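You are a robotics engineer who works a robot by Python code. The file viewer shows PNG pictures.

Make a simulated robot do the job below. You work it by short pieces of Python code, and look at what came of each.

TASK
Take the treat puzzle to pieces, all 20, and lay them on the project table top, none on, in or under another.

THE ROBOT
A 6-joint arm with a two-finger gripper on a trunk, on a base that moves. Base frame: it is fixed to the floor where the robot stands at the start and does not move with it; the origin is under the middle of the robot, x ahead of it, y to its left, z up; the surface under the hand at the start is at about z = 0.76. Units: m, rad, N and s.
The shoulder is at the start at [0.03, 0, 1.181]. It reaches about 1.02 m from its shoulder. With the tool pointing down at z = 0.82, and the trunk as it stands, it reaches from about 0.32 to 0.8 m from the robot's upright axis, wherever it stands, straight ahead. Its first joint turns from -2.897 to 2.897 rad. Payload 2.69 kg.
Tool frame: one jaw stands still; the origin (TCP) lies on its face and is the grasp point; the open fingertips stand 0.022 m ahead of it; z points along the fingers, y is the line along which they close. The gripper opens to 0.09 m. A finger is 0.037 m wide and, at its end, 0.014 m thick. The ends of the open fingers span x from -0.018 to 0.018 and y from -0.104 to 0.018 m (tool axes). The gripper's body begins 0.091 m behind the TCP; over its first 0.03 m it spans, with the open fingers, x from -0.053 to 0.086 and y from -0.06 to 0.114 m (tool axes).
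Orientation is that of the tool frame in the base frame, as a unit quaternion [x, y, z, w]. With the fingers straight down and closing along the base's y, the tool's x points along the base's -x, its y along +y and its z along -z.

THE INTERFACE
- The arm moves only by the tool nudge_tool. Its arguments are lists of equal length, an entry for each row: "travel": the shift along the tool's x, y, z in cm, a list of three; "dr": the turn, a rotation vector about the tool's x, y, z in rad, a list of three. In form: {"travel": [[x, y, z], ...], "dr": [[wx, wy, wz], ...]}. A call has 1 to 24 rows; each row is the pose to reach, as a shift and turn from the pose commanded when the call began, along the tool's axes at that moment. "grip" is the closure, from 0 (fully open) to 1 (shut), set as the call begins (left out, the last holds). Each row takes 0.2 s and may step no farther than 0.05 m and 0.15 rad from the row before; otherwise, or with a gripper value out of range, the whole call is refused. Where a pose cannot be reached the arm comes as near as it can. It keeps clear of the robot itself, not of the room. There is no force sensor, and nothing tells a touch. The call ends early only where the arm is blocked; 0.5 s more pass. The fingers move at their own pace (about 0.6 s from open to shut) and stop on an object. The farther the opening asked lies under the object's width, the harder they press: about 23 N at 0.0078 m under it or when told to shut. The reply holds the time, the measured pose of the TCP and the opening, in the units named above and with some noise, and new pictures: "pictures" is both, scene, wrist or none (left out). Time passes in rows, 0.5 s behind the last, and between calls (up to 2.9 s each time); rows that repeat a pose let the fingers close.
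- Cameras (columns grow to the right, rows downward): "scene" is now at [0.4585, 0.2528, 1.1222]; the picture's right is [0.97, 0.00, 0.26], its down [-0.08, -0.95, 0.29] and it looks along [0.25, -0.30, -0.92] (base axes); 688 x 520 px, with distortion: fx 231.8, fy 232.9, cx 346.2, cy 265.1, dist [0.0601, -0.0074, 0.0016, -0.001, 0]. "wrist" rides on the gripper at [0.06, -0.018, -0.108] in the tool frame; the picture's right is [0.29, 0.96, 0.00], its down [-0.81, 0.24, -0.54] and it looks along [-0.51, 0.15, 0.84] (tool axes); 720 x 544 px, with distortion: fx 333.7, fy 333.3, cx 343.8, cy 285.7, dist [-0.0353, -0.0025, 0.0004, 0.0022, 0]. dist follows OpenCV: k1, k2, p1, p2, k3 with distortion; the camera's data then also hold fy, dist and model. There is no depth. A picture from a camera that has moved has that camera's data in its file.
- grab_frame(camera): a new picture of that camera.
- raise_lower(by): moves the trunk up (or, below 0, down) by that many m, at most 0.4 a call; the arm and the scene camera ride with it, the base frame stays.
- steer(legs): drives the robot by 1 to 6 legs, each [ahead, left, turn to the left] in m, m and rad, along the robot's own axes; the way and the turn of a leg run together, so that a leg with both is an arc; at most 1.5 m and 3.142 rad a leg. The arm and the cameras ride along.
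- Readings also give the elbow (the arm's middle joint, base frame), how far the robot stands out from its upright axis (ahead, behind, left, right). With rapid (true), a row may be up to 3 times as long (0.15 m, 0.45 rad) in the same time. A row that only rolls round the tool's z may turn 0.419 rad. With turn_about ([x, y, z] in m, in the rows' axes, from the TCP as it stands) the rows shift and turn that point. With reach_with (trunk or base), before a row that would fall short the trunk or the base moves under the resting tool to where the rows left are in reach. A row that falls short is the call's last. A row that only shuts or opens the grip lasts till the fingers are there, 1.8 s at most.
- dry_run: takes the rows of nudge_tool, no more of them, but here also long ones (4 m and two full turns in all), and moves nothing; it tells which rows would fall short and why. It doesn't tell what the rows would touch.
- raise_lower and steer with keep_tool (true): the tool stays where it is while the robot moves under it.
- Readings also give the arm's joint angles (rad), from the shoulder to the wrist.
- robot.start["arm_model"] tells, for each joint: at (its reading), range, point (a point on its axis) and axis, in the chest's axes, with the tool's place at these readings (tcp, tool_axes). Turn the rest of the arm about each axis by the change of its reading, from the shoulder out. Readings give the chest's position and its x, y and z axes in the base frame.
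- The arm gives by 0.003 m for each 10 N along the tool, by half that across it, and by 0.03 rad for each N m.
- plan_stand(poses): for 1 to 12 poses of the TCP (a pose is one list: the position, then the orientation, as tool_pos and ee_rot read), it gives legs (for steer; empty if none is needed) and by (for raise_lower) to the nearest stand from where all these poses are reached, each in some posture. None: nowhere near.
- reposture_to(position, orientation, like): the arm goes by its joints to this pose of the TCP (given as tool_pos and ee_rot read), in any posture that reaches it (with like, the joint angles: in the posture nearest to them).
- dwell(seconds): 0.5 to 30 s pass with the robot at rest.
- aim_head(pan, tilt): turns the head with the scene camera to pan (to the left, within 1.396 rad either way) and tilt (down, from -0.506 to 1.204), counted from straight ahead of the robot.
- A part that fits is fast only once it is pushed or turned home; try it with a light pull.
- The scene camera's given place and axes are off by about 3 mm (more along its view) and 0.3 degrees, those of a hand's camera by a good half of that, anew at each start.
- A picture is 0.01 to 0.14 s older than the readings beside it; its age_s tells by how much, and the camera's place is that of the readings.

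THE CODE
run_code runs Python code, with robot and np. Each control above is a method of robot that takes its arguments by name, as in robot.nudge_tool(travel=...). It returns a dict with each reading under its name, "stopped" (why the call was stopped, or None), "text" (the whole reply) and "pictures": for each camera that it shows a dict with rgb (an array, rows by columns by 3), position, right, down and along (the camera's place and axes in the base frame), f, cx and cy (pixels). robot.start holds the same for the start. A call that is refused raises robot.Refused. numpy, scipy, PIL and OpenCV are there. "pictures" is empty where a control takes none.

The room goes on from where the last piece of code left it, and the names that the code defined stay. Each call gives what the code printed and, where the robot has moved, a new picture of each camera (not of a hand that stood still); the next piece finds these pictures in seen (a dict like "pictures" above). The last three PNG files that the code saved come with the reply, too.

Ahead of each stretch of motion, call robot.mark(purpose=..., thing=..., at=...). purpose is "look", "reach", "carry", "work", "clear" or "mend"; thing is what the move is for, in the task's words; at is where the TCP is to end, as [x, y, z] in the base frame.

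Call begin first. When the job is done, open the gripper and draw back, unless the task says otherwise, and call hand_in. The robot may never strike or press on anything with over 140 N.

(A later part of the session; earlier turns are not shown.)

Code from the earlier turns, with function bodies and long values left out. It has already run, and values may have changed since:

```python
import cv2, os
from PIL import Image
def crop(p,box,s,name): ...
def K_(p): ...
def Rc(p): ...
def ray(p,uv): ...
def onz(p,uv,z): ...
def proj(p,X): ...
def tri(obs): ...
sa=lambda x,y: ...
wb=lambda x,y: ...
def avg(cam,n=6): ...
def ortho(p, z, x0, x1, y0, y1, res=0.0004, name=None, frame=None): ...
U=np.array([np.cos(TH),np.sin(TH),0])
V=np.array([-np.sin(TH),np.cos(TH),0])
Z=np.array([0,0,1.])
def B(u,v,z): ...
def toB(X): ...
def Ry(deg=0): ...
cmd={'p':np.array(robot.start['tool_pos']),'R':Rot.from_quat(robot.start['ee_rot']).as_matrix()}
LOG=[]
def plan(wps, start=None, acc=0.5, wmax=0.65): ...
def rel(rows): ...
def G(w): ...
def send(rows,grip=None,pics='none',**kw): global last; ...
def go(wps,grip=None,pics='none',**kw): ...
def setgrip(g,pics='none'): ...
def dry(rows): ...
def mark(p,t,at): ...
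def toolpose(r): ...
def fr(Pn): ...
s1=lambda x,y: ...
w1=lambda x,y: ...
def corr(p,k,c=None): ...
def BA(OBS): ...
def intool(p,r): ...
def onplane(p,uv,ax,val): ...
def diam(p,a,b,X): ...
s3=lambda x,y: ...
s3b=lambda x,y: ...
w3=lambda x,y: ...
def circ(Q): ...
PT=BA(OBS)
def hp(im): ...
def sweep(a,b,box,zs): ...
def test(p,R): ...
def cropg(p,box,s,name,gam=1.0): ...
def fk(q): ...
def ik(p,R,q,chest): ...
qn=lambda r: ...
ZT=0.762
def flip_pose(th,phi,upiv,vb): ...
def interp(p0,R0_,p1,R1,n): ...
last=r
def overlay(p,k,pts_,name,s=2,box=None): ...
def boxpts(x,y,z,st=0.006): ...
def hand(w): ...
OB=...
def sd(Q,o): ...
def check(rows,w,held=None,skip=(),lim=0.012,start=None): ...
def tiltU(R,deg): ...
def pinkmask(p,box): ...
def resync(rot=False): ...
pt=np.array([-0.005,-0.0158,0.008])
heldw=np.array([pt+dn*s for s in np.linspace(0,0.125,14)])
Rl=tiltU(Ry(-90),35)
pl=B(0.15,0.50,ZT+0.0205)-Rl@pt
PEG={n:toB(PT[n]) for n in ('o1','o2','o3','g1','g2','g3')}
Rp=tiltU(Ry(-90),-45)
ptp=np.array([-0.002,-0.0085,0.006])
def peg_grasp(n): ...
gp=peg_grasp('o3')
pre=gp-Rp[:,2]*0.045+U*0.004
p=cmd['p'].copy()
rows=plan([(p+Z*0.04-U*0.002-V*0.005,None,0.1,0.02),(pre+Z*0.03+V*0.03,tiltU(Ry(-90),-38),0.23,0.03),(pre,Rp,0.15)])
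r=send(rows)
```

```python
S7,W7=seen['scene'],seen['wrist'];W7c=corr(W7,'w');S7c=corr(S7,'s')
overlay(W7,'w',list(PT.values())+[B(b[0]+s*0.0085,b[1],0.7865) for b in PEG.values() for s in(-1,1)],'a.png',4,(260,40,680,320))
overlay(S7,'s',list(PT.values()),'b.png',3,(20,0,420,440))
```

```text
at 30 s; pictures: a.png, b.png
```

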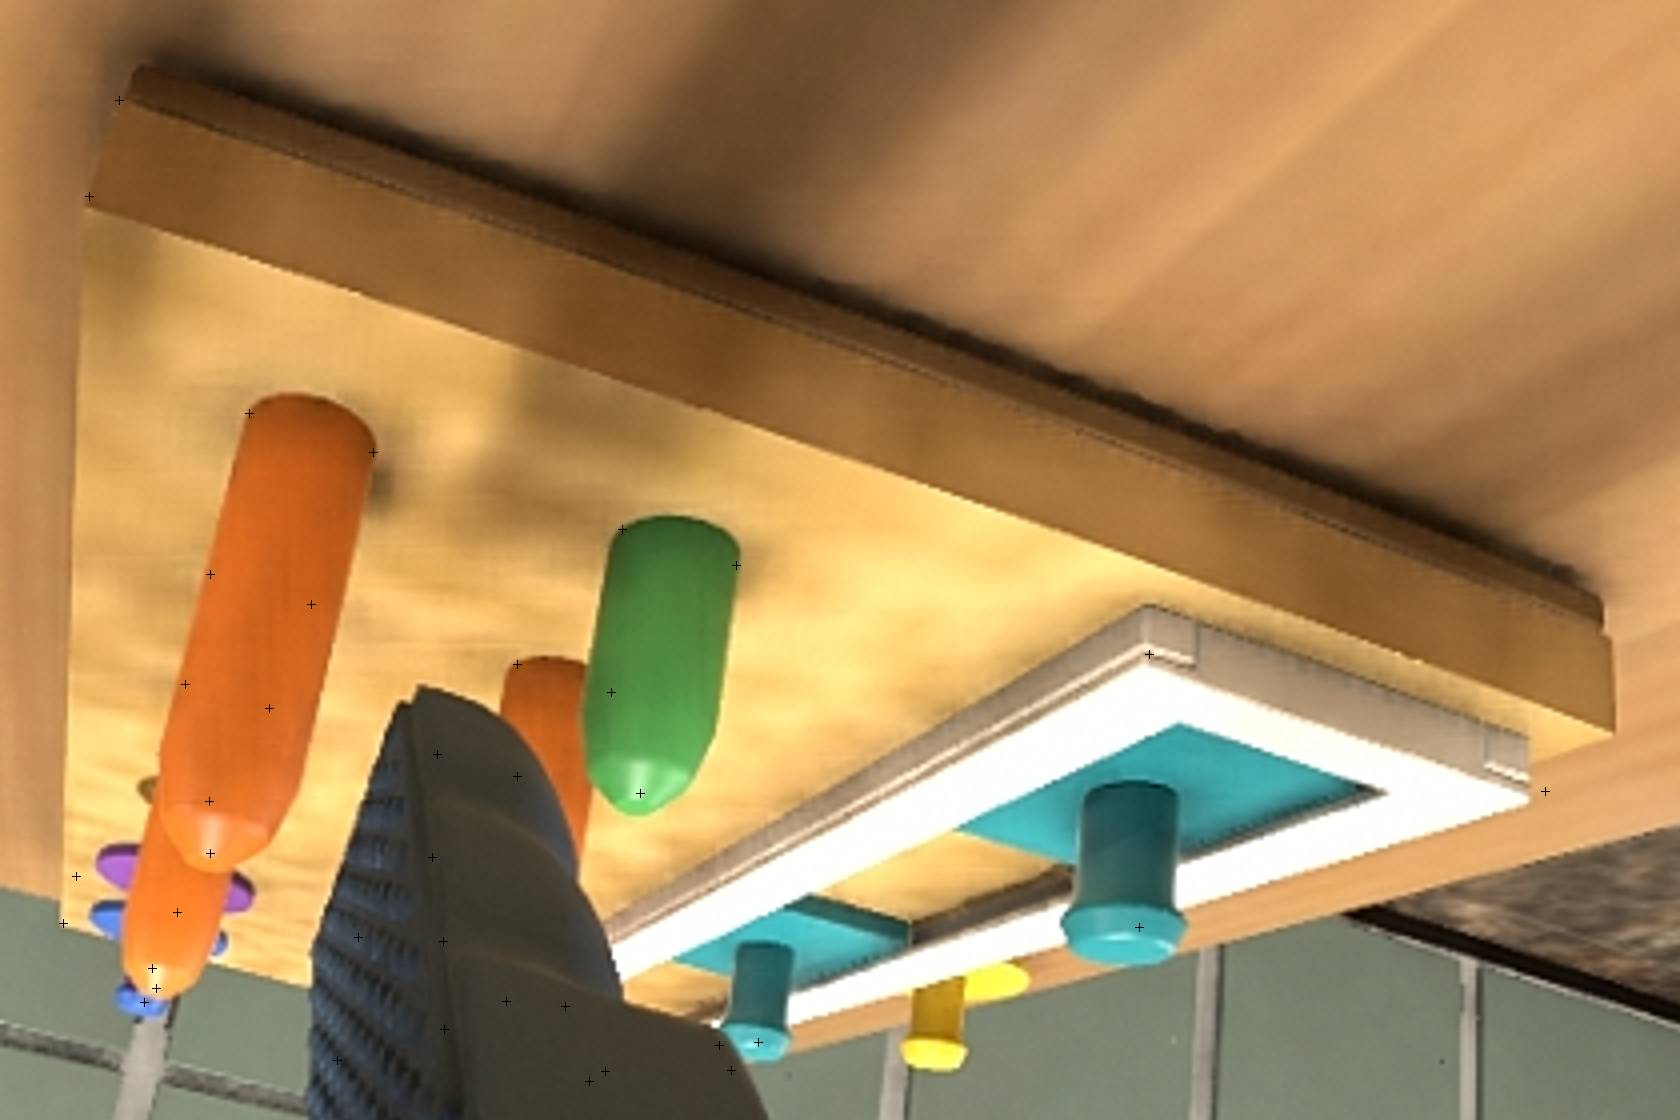

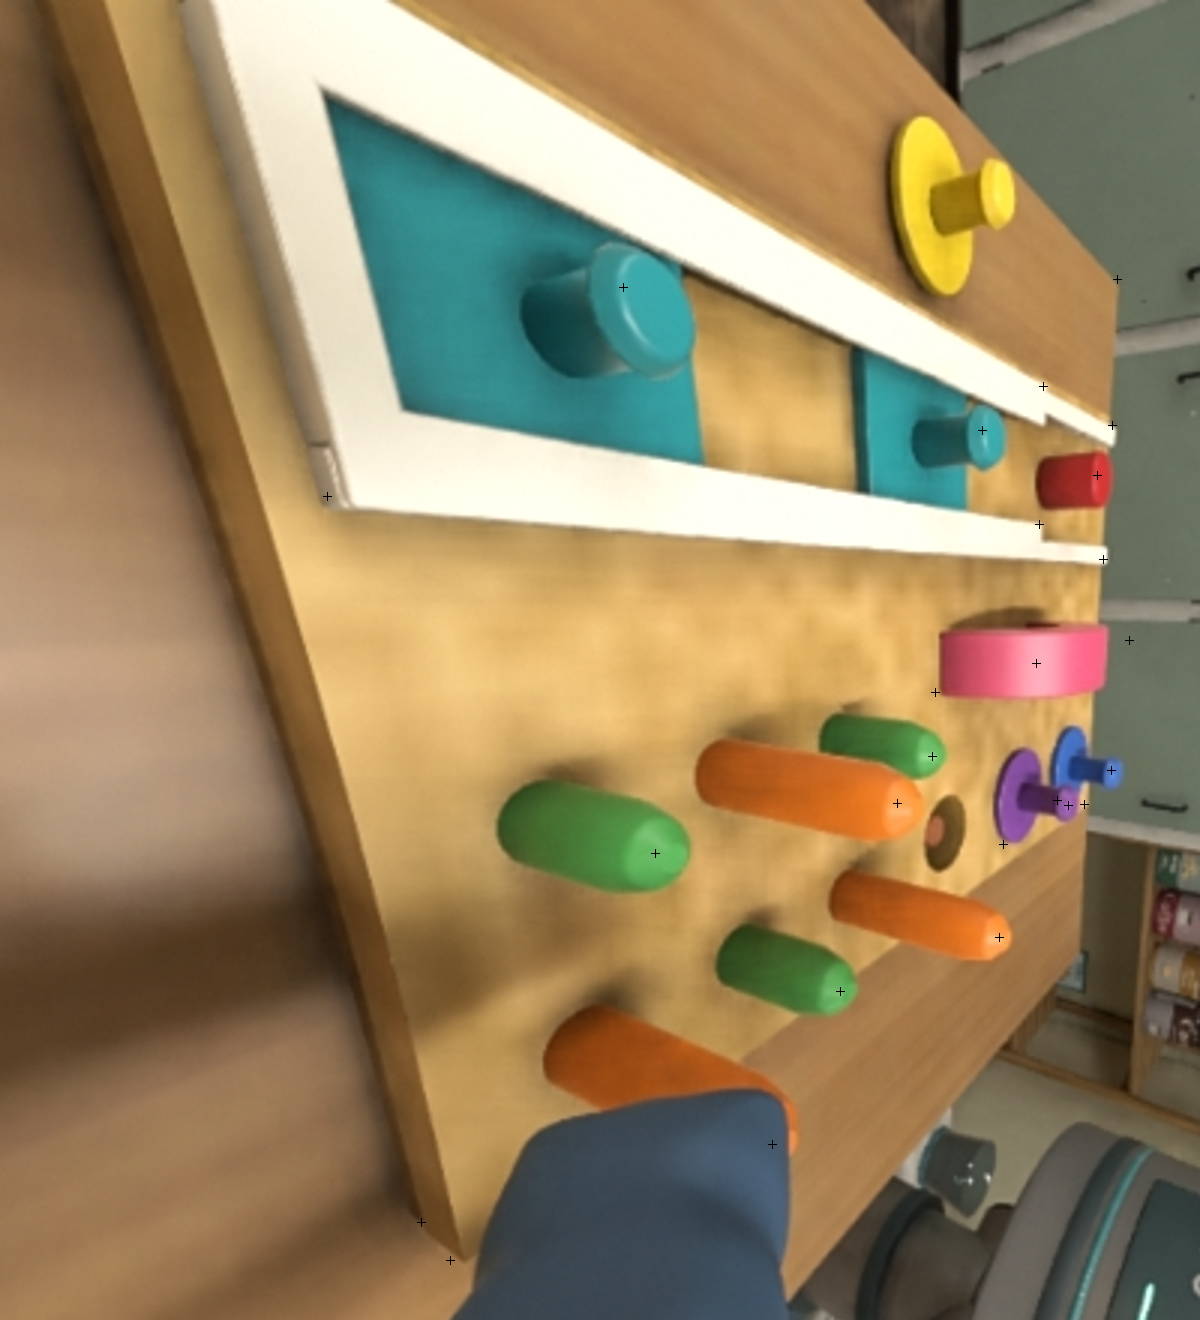

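```python
ptp=np.array([-0.002,-0.009,0.006])
def peg_grasp(n):
    b=PEG[n];return B(b[0],b[1],0.825 if n[0]=='o' else 0.814)-Rp@ptp
gp=peg_grasp('o3')
go([(gp+U*0.004-Rp[:,2]*0.008,None,0.1,0.006),(gp,None,0.04)])
r=setgrip(1.0)
```

```text
t 30.8 rows 4 B [0.0403 0.313  0.827 ] err mm [-1.5 -1.4 -0.8] rot [-0.004 -0.007  0.011] w 0.0398 stop None
t 31.4 rows 1 B [0.041  0.3121 0.8277] err mm [-1.  -2.4 -0.1] rot [-0.006 -0.006  0.01 ] w 0.0165 stop None
at 31 s; pictures: scene, wrist
```

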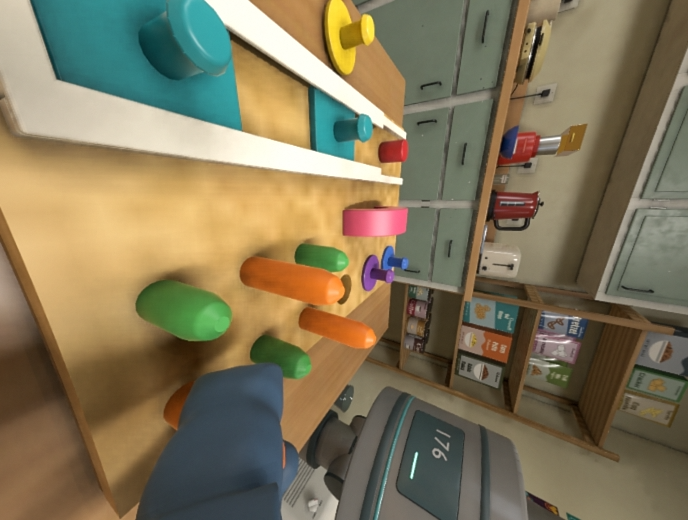

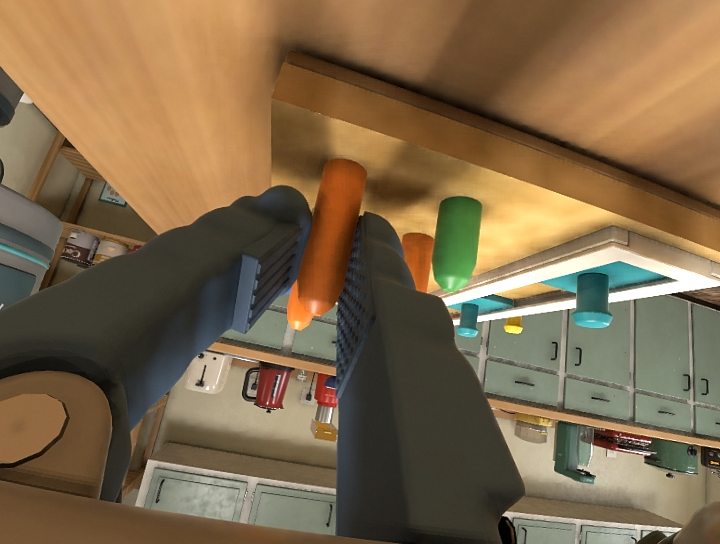

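```python
mark('work','orange peg',cmd['p']+Z*0.035)
r=go([(cmd['p']+Z*0.016,None,0.04),(cmd['p']+Z*0.035,None,0.1)])
```

```text
t 32.7 rows 4 B [0.0415 0.3129 0.8624] err mm [-0.4 -1.7 -0.4] rot [-0.007 -0.008  0.01 ] w 0.0165 stop None
at 33 s; pictures: scene, wrist
```

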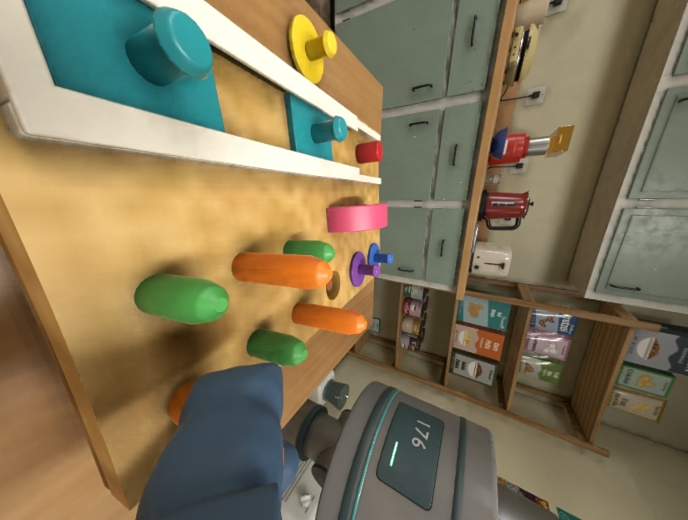

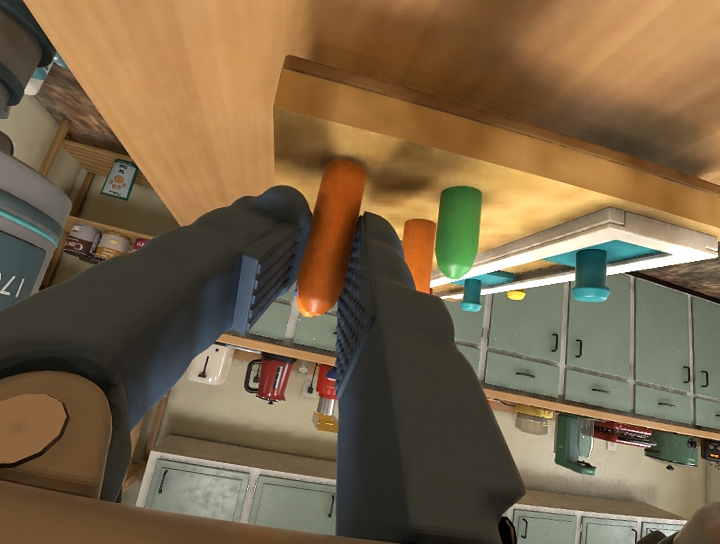

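```python
S9,W9=seen['scene'],seen['wrist'];W9c=corr(W9,'w');S9c=corr(S9,'s')
crop(W9,(250,40,720,340),4,'a.png');crop(S9,(0,0,420,520),3,'b.png')
print(last['text'])
for rr in LOG[-4:]: print(rr['tool_pos'],rr['ee_rot'],rr['joint angles'],rr['chest position'],rr['chest axes'][2])
```

```text
time_s: 32.7
tool_pos: [0.6289, 0.2408, 0.8624]
ee_rot: [0.704, 0.597, -0.291, 0.253]
grip_width: 0.0165
joint angles: [-0.641, 1.269, 0.0, 1.065, -0.529, 1.449, 2.62]
elbow: [0.4103, 0.2285, 1.2627]
joints allow a turn about the tool's z of: [0.349, -5.585]
trunk travel left (down, up): [-0.25, 0.29]
robot x, y, heading: [0.0608, -0.0104, -0.003]
stands out: [0.701, 0.27, 0.485, 0.27]
chest position: [0.0666, -0.0082, 1.18]
chest axes: [[1.0, -0.0002, -0.0044], [0.0002, 1.0, -0.002], [0.0044, 0.002, 1.0]]
head pan, tilt: [-0.265, 0.305]
[0.638, 0.2723, 0.8595] [0.703, 0.597, -0.293, 0.251] [-0.667, 1.354, 0.0, 0.878, -0.504, 1.546, 2.583] [0.0656, -0.008, 1.1803] [0.0037, 0.0025, 1.0]
[0.6278, 0.2411, 0.827] [0.704, 0.598, -0.29, 0.252] [-0.639, 1.342, 0.0, 1.009, -0.527, 1.431, 2.625] [0.0656, -0.0083, 1.1803] [0.0037, 0.0022, 1.0]
[0.6283, 0.2401, 0.8277] [0.703, 0.597, -0.291, 0.252] [-0.639, 1.342, 0.0, 1.011, -0.527, 1.429, 2.625] [0.0655, -0.0083, 1.1803] [0.0036, 0.0022, 1.0]
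[0.6289, 0.2408, 0.8624] [0.704, 0.597, -0.291, 0.253] [-0.641, 1.269, 0.0, 1.065, -0.529, 1.449, 2.62] [0.0666, -0.0082, 1.18] [0.0044, 0.002, 1.0]
at 33 s; pictures: a.png, b.png
```

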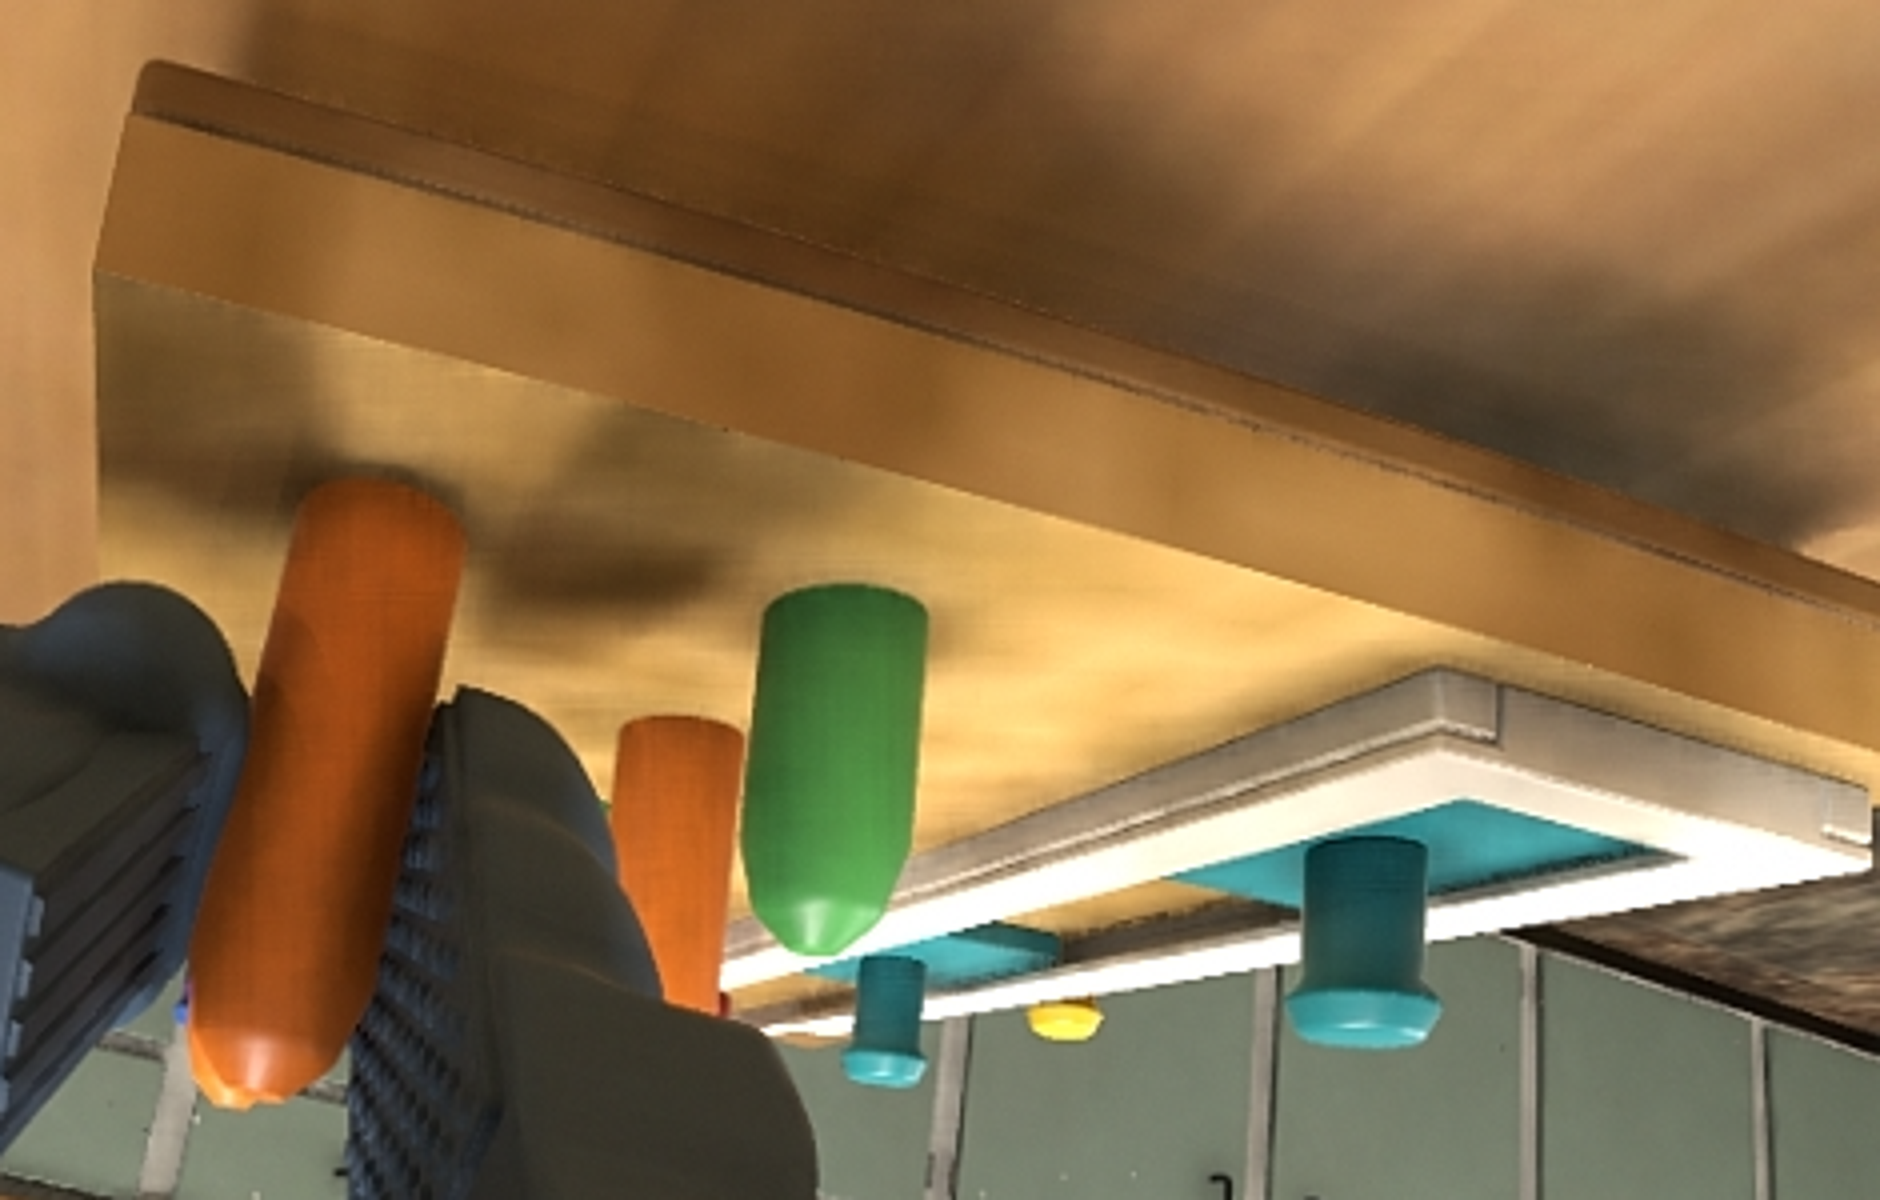

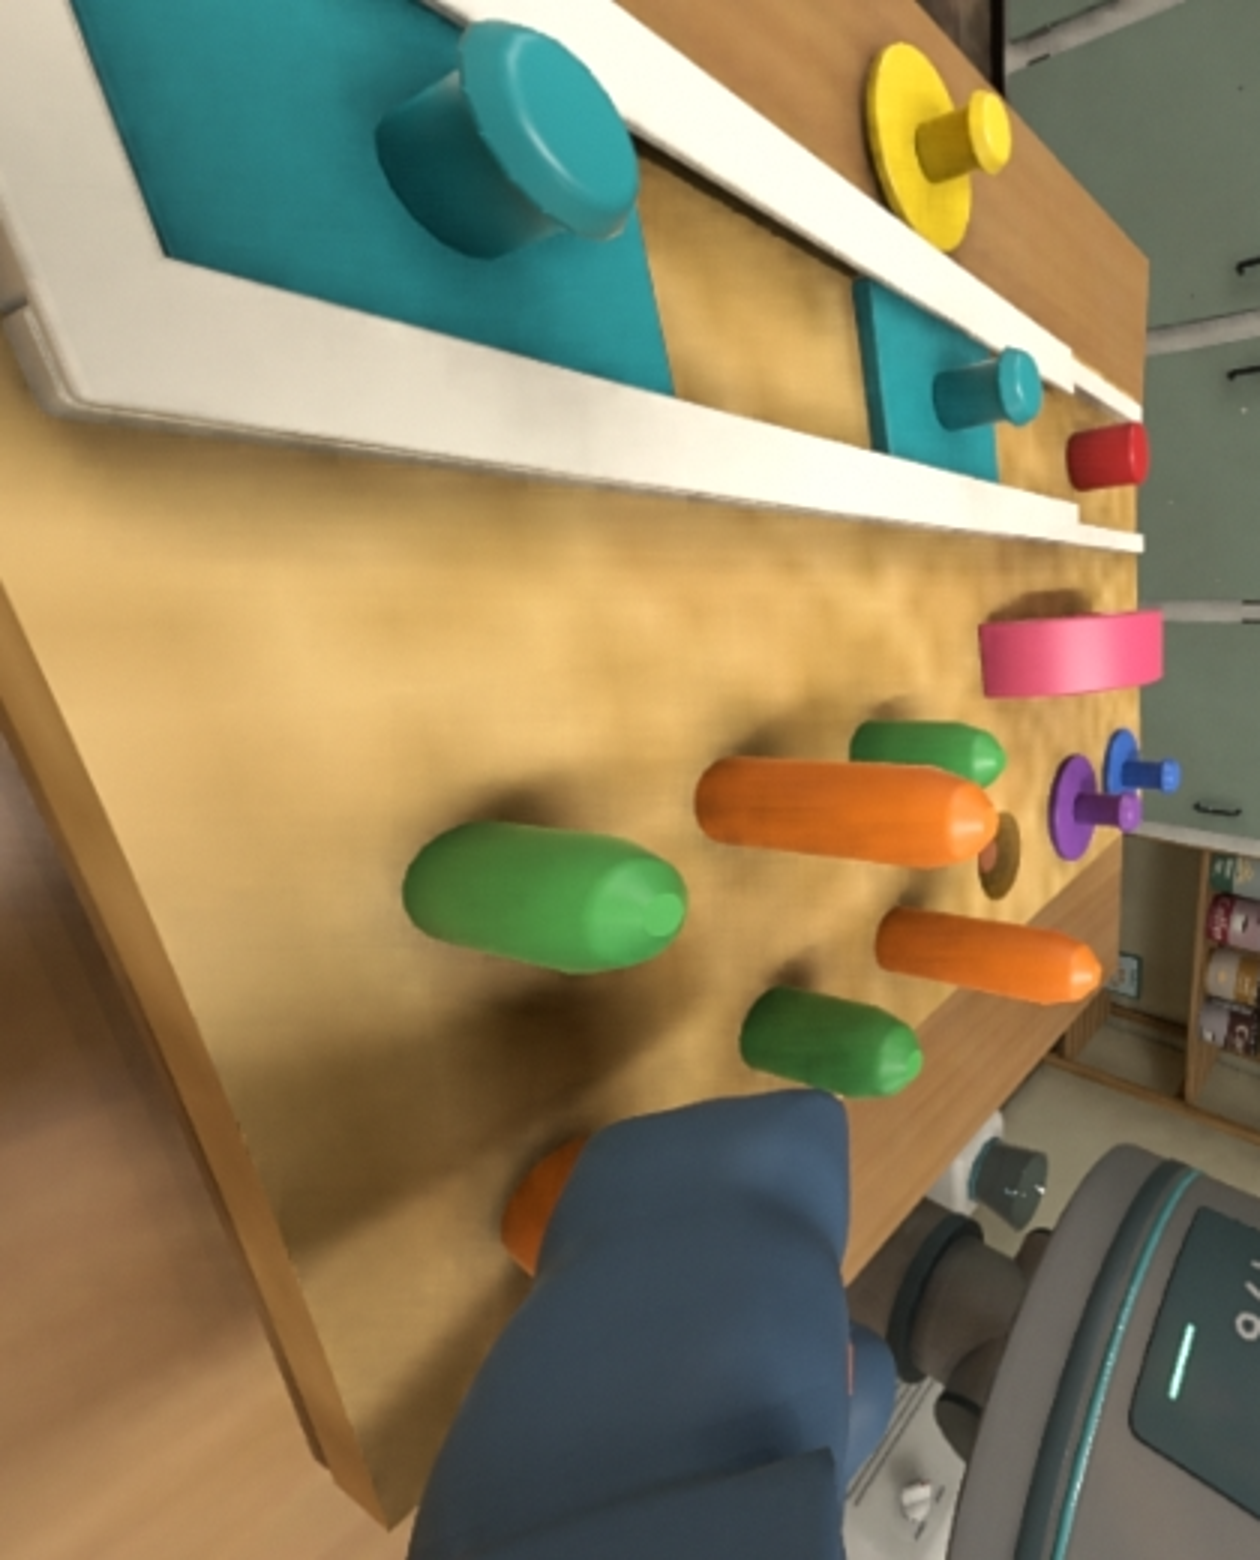

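```python
mark('mend','orange peg',cmd['p']-Z*0.029)
r=go([(cmd['p']-Z*0.02,None,0.04),(cmd['p']-Z*0.029,None,0.02)])
print(r['chest axes'][2],r['chest position'])
crop(r['pictures']['wrist'] if r['pictures'] else robot.grab_frame(camera='wrist')['pictures']['wrist'],(250,40,720,340),4,'a.png')
```

```text
t 33.9 rows 5 B [0.039  0.3134 0.836 ] err mm [-2.7 -0.8  2.2] rot [-0.007 -0.002  0.008] w 0.0165 stop None
[0.0034, 0.0024, 1.0] [0.0661, -0.0075, 1.1809]
at 34 s; pictures: scene, wrist, a.png
```

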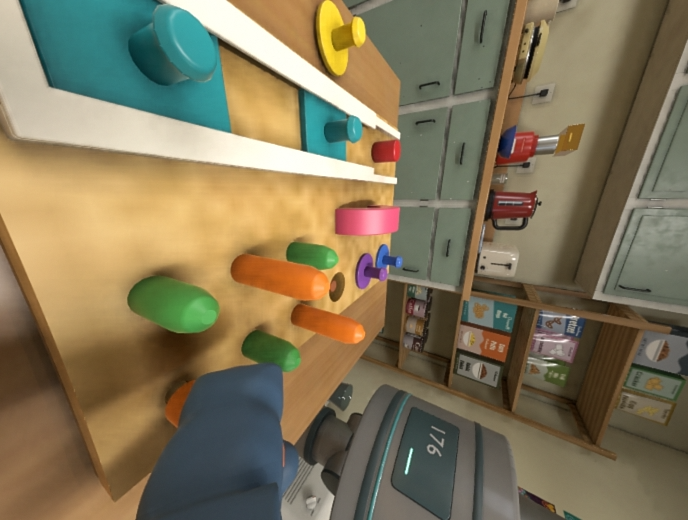

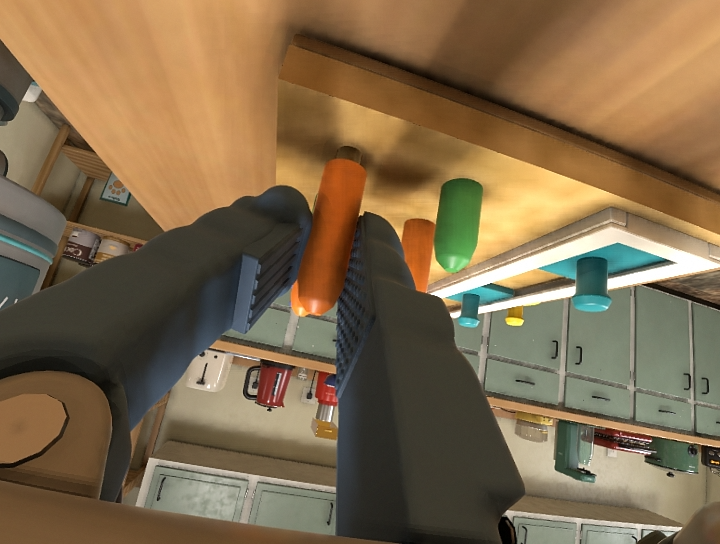

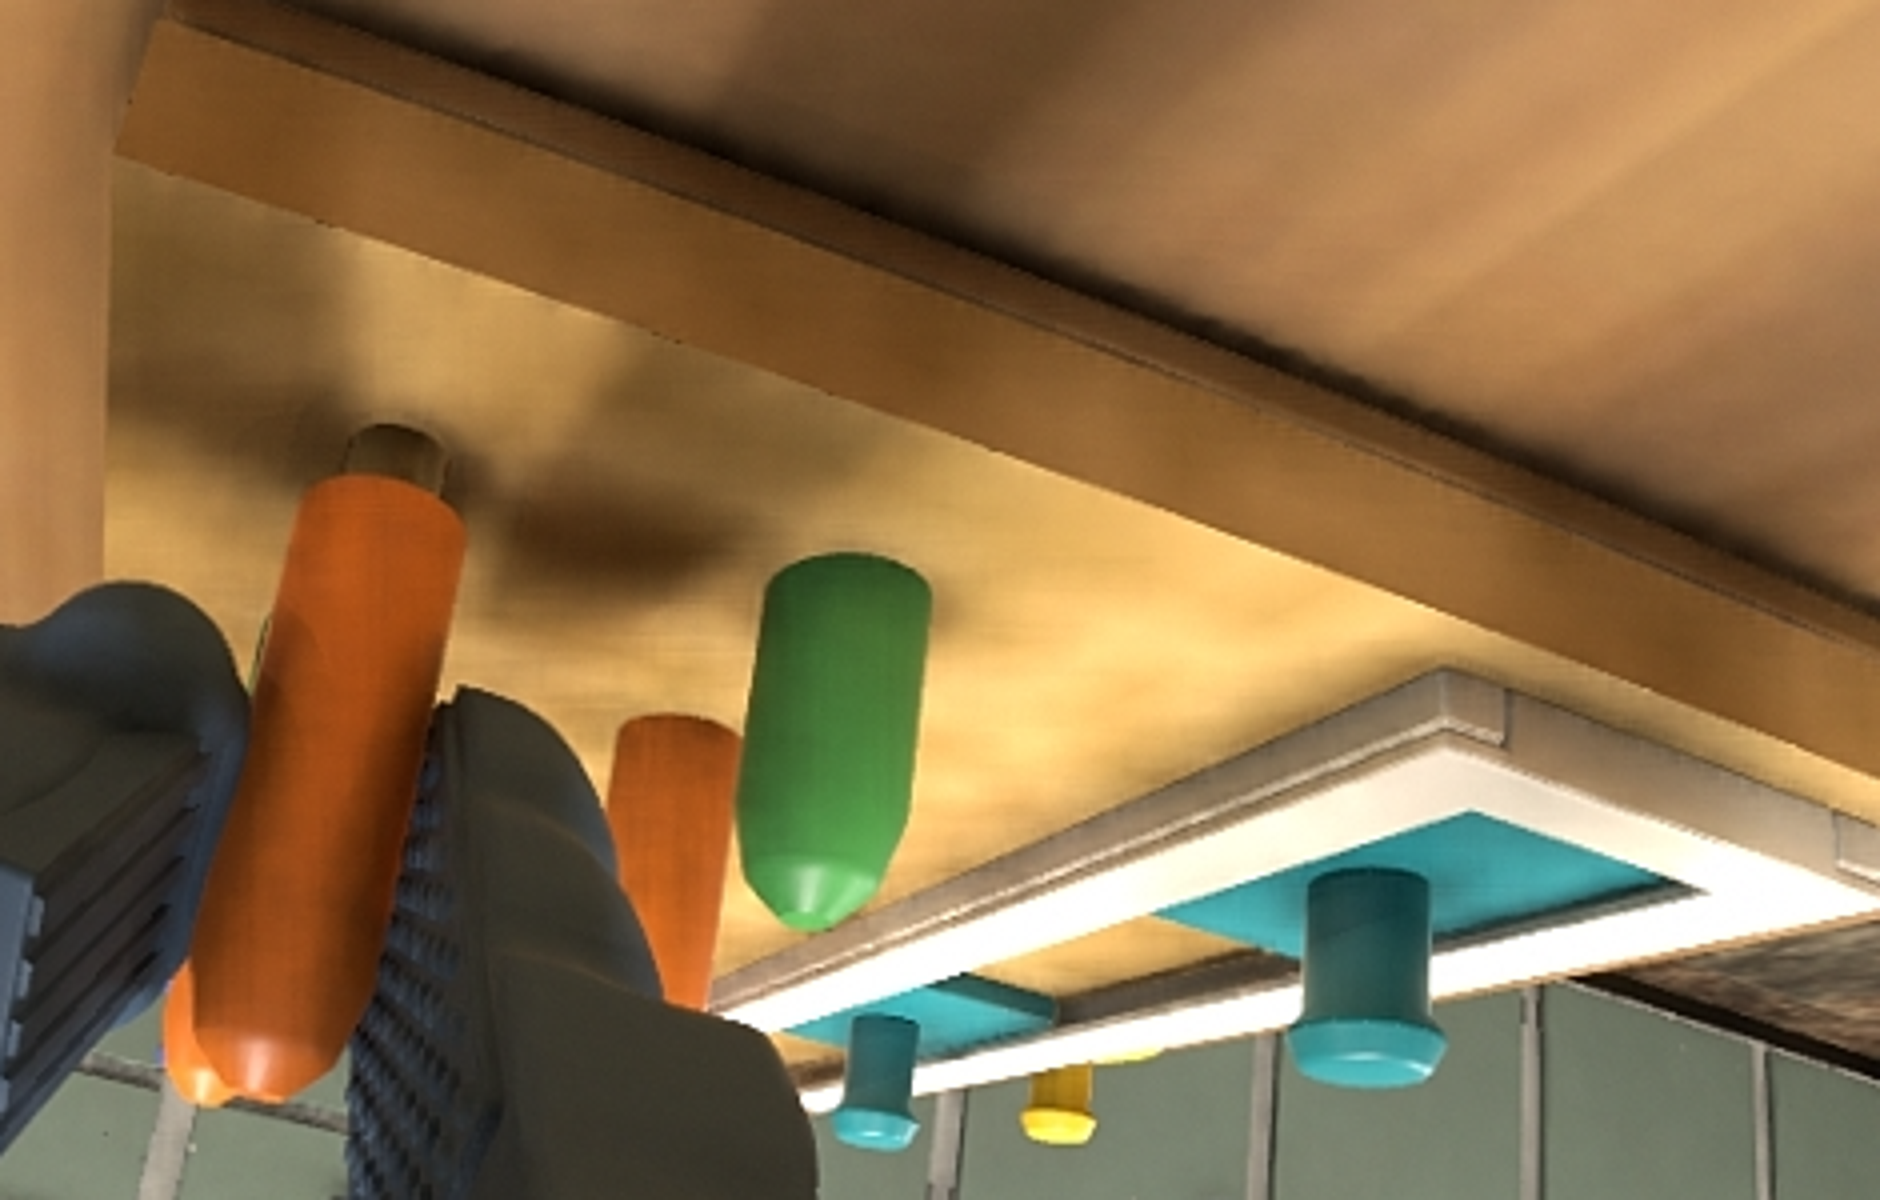

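```python
mark('work','orange peg',cmd['p']+Z*0.02)
r=go([(cmd['p']+Z*0.008-U*0.001,None,0.015),(cmd['p']+Z*0.02-U*0.001,None,0.04)])
print(r['chest axes'][2],r['chest position'])
```

```text
t 35.2 rows 5 B [0.0386 0.3139 0.8522] err mm [-2.  -0.4 -1.6] rot [-0.006 -0.006  0.009] w 0.0165 stop None
[0.0034, 0.0022, 1.0] [0.0661, -0.0078, 1.1809]
at 35 s; pictures: scene, wrist
```

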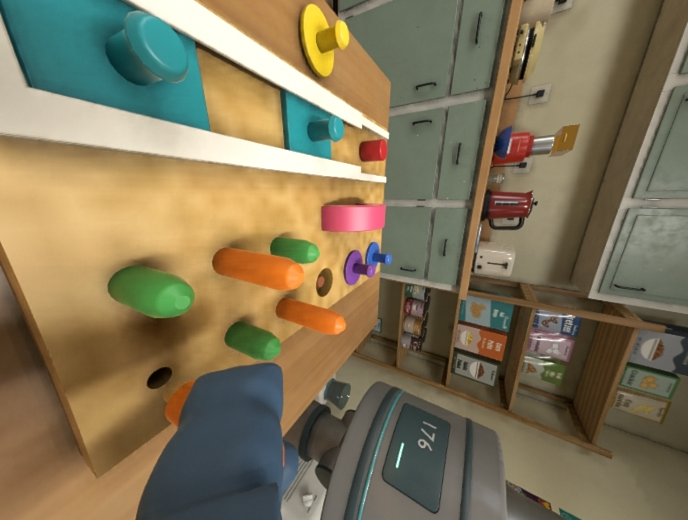

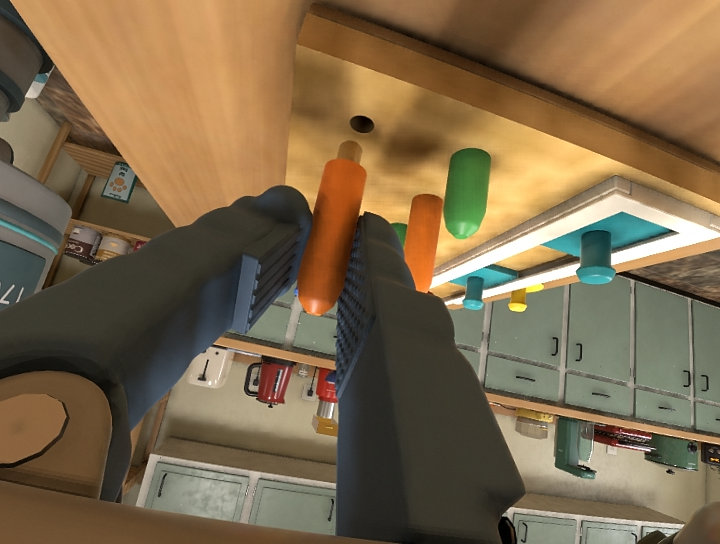

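```python
OB.pop('o3')
Rl=tiltU(Ry(-90),25);dnp=Rp.T@(-Z)
def heldpeg(n): return np.array([ptp+dnp*s for s in np.linspace(*((-0.02,0.052) if n[0]=='o' else (-0.01,0.04)),10)])
def peg_carry_wps(u,v,p):
    pl=B(u+0.009,v,0.791)
    return [(p+Z*0.02+V*0.03,tiltU(Ry(-90),-40),0.15,0.02),(pl+Z*0.06-V*0.015,tiltU(Ry(-90),20),0.23,0.04),(pl+Z*0.012,Rl,0.12),(pl,None,0.04)],pl
w,pl=peg_carry_wps(0.075,0.56,cmd['p']);rows=plan(w);check(rows,0.017,heldpeg('o3'));dry(rows)
mark('carry','orange peg',pl)
r=send(rows)
```

```text
rows 15 close: {('fix', 'table'): (0.0015, 14), ('mov', 'table'): (0.0005, 14), ('held', 'table'): (0.0049, 14)}
every row is in reach
t 38.7 rows 15 B [0.0814 0.5585 0.7904] err mm [-2.8 -1.1 -0.6] rot [-0.003  0.001  0.004] w 0.0165 stop None
at 39 s; pictures: scene, wrist
```

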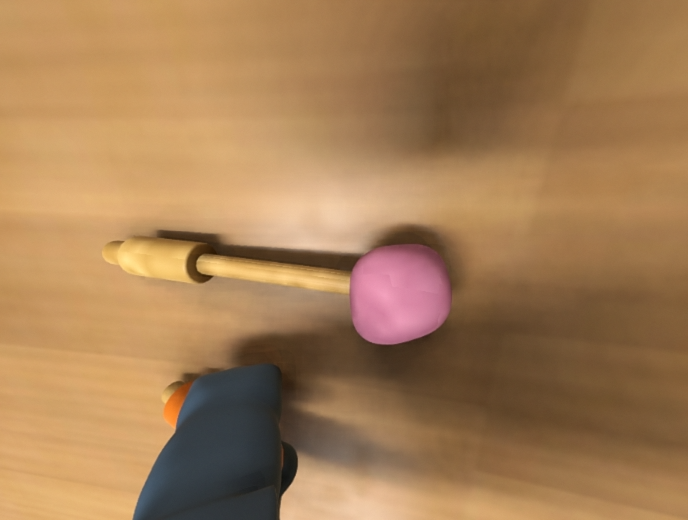

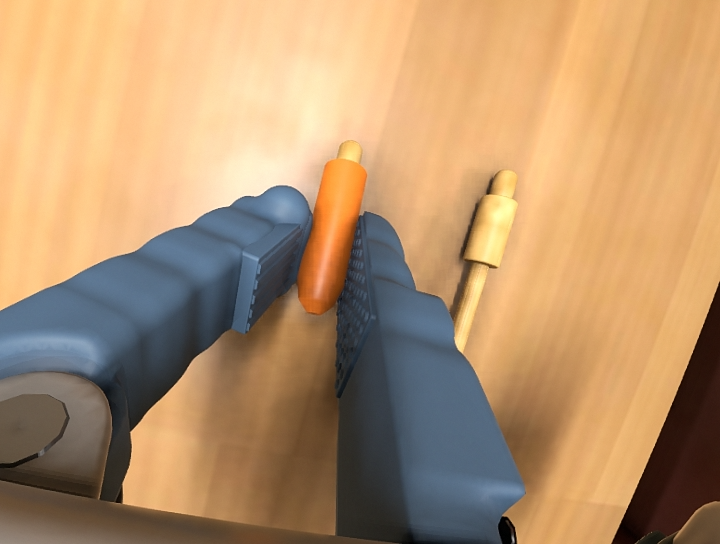

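```python
print('pom now',toB(onz(corr(seen['scene'],'s'),(400,294),ZT+0.016)))
mark('clear','orange peg',cmd['p']+Z*0.05)
r=send([(cmd['p'],cmd['R']),(cmd['p']+U*0.002,cmd['R'])],grip=G(0.026),pics='wrist')
Wa=r['pictures']['wrist']
Image.fromarray(Wa['rgb']).save('a.png')
```

```text
pom now [0.1381 0.4995 0.778 ]
t 39.6 rows 2 B [0.084  0.5594 0.7898] err mm [-2.1 -0.2 -1.2] rot [-0.006 -0.005  0.005] w 0.0265 stop None
at 40 s; pictures: scene, wrist, a.png
```

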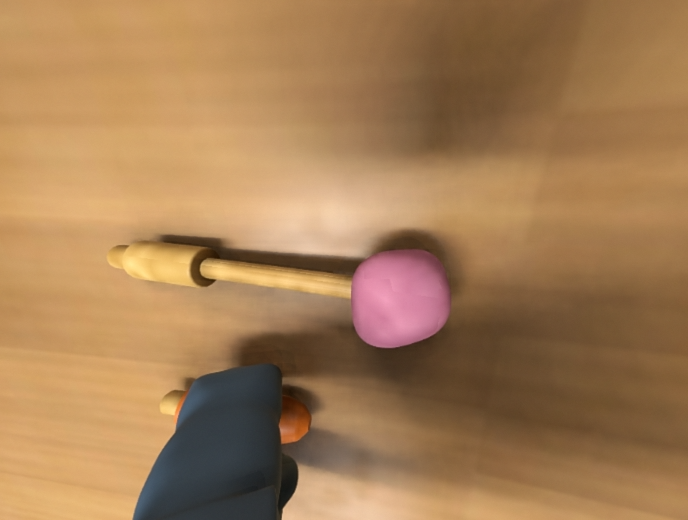

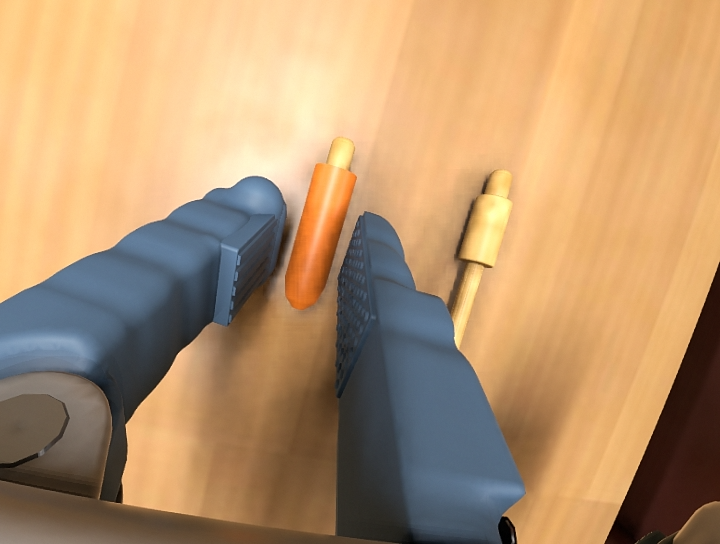

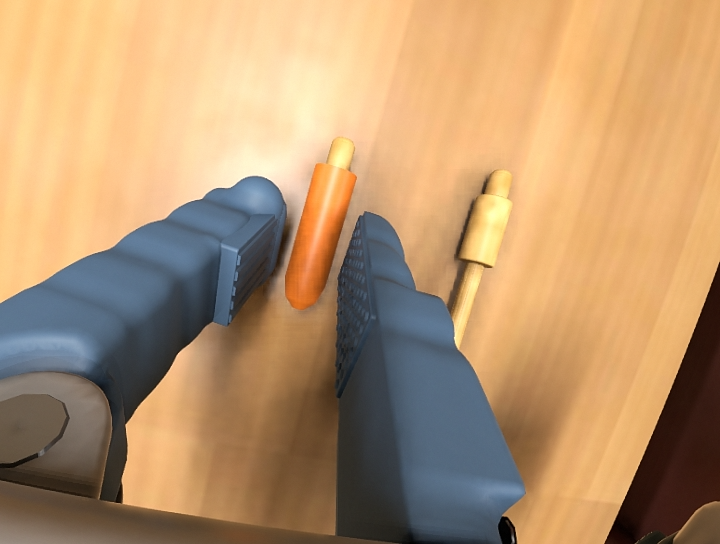

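```python
OB['L_o3']=('b',(0.061,0.079),(0.54,0.615),(ZT,ZT+0.018))
def colmask(rgb,c):
    h=cv2.cvtColor(rgb,cv2.COLOR_RGB2HSV).astype(int);H,S,Vv=h[...,0],h[...,1],h[...,2]
    if c=='o':return (H>=4)&(H<=14)&(S>185)&(Vv>50)
    if c=='g':return (H>=42)&(H<=75)&(S>85)&(Vv>35)
    if c=='r':return ((H>=172)|(H<=3))&(S>150)&(Vv>50)
def meas_u(p,c,u0,v0,zs):
    q=corr(p,'w');m=colmask(p['rgb'],c).astype(np.float32);us=np.arange(u0-0.018,u0+0.018,0.0001);out=[]
    for z in zs:
        uv=proj(q,np.array([B(u,v0,z) for u in us])).astype(np.float32)
        s=cv2.remap(m,uv[None,:,0],uv[None,:,1],cv2.INTER_LINEAR)[0]>0.5;i=len(us)//2
        if not s[i]:continue
        a=i;b=i
        while a>0 and s[a-1]:a-=1
        while b<len(us)-1 and s[b+1]:b+=1
        out.append(((us[a]+us[b])/2,us[b]-us[a]))
    out=np.array(out);return out
def peg_reach(n):
    global gp
    gp=peg_grasp(n);pre=gp-Rp[:,2]*0.045+U*0.004;p=cmd['p'].copy()
    rows=plan([(p+Z*0.035-V*0.004,None,0.12,0.02),(pre+Z*0.025+V*0.035,tiltU(Ry(-90),-38),0.23,0.03),(pre,Rp,0.15)])
    res=check(rows,0.032,lim=0.008)
    assert all(v[1]<3 or v[0]>0.003 for v in res.values()),res
    mark('reach',('orange' if n[0]=='o' else 'green')+' peg',gp)
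    r=send(rows,grip=G(0.032),pics='both')
    m=meas_u(r['pictures']['wrist'],n[0],PEG[n][0],PEG[n][1],np.arange(0.792,0.815,0.004));print('expected',PEG[n],'\n',m.T)
    overlay(r['pictures']['wrist'],'w',list(PT.values())+[B(b[0]+s*0.0088,b[1],0.7875) for b in PEG.values() for s in(-1,1)],'a.png',4,(150,40,570,340))
    return m
m=peg_reach('g3')
```

```text
rows 13 close: {('fix', 'table'): (0.0059, 0), ('fix', 'L_o3'): (0.007, 0), ('mov', 'table'): (0.005, 0), ('mov', 'L_o3'): (0.0061, 0)}
t 43.5 rows 13 B [0.0958 0.3455 0.8474] err mm [-2.3 -1.1 -1.2] rot [-0.004  0.001  0.003] w 0.0325 stop None
expected [0.0848 0.3096 0.8231] 
 [[0.0839 0.0842 0.0841 0.0842 0.0841 0.0842]
 [0.0165 0.0164 0.0163 0.0167 0.0165 0.0159]]
at 44 s; pictures: scene, wrist, a.png
```

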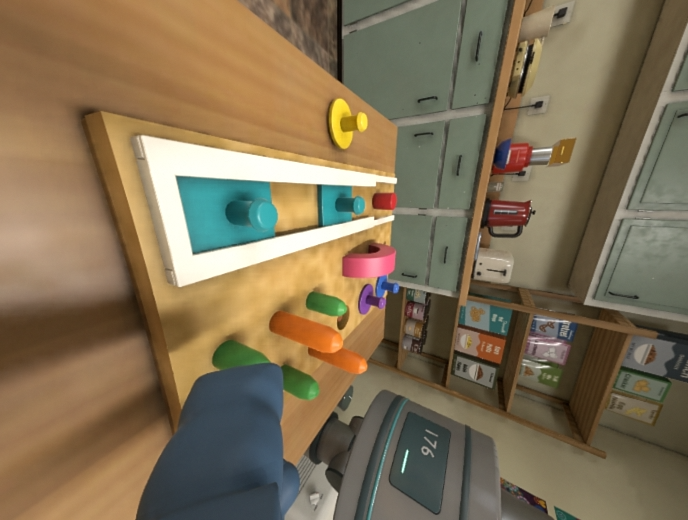

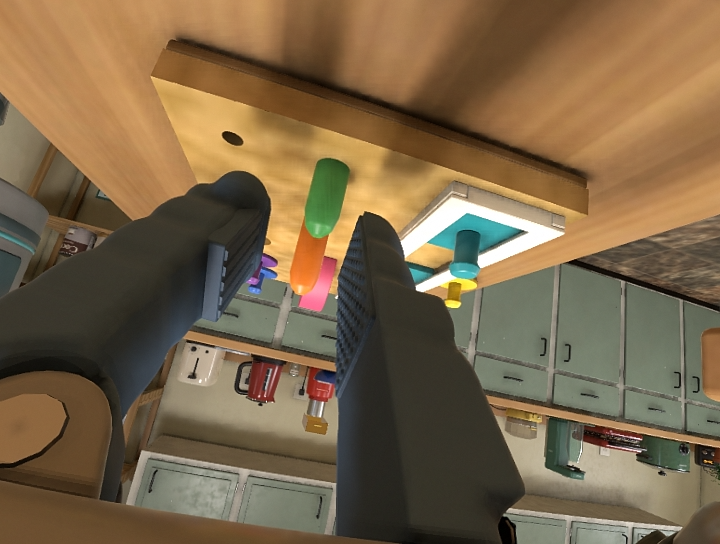

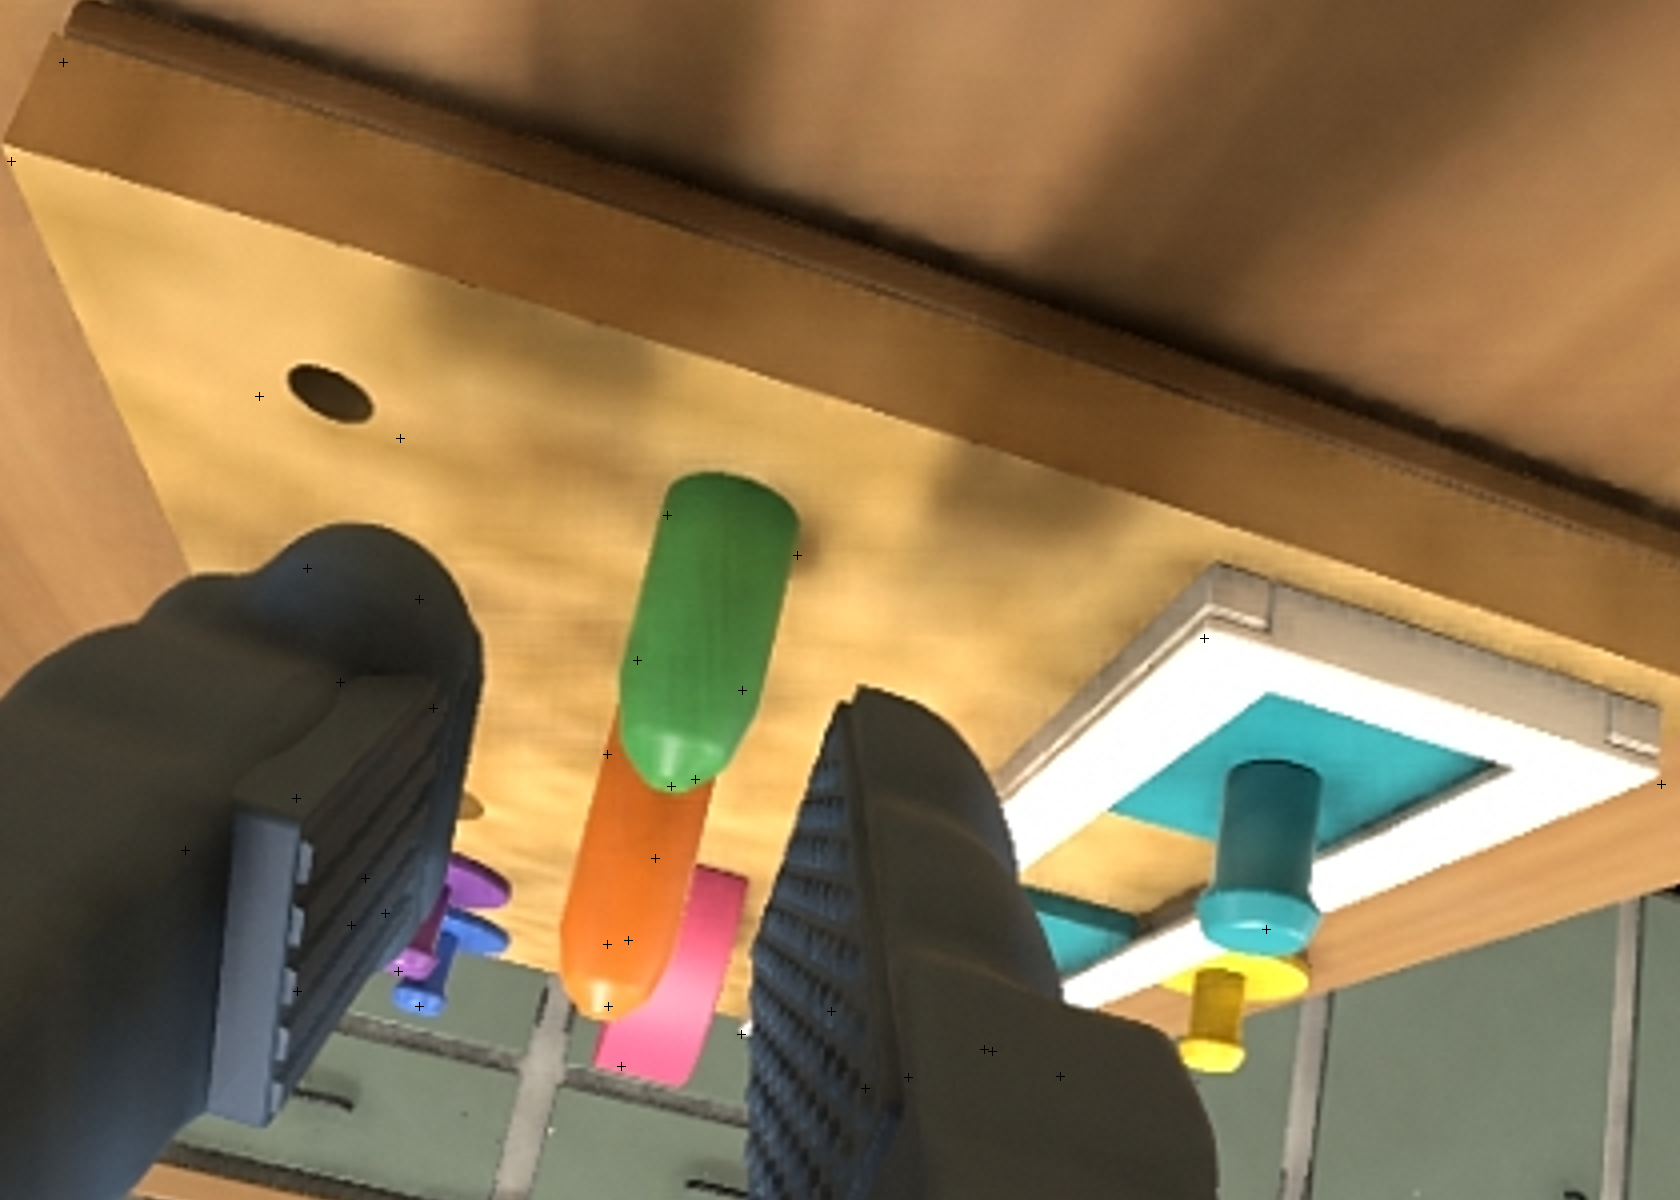

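```python
S10,W10=seen['scene'],seen['wrist'];S10c,W10c=corr(S10,'s'),corr(W10,'w')
crop(S10,(70,80,420,440),4,'a.png');crop(W10,(140,30,600,330),4,'b.png')
```

```text
at 44 s; pictures: a.png, b.png
```

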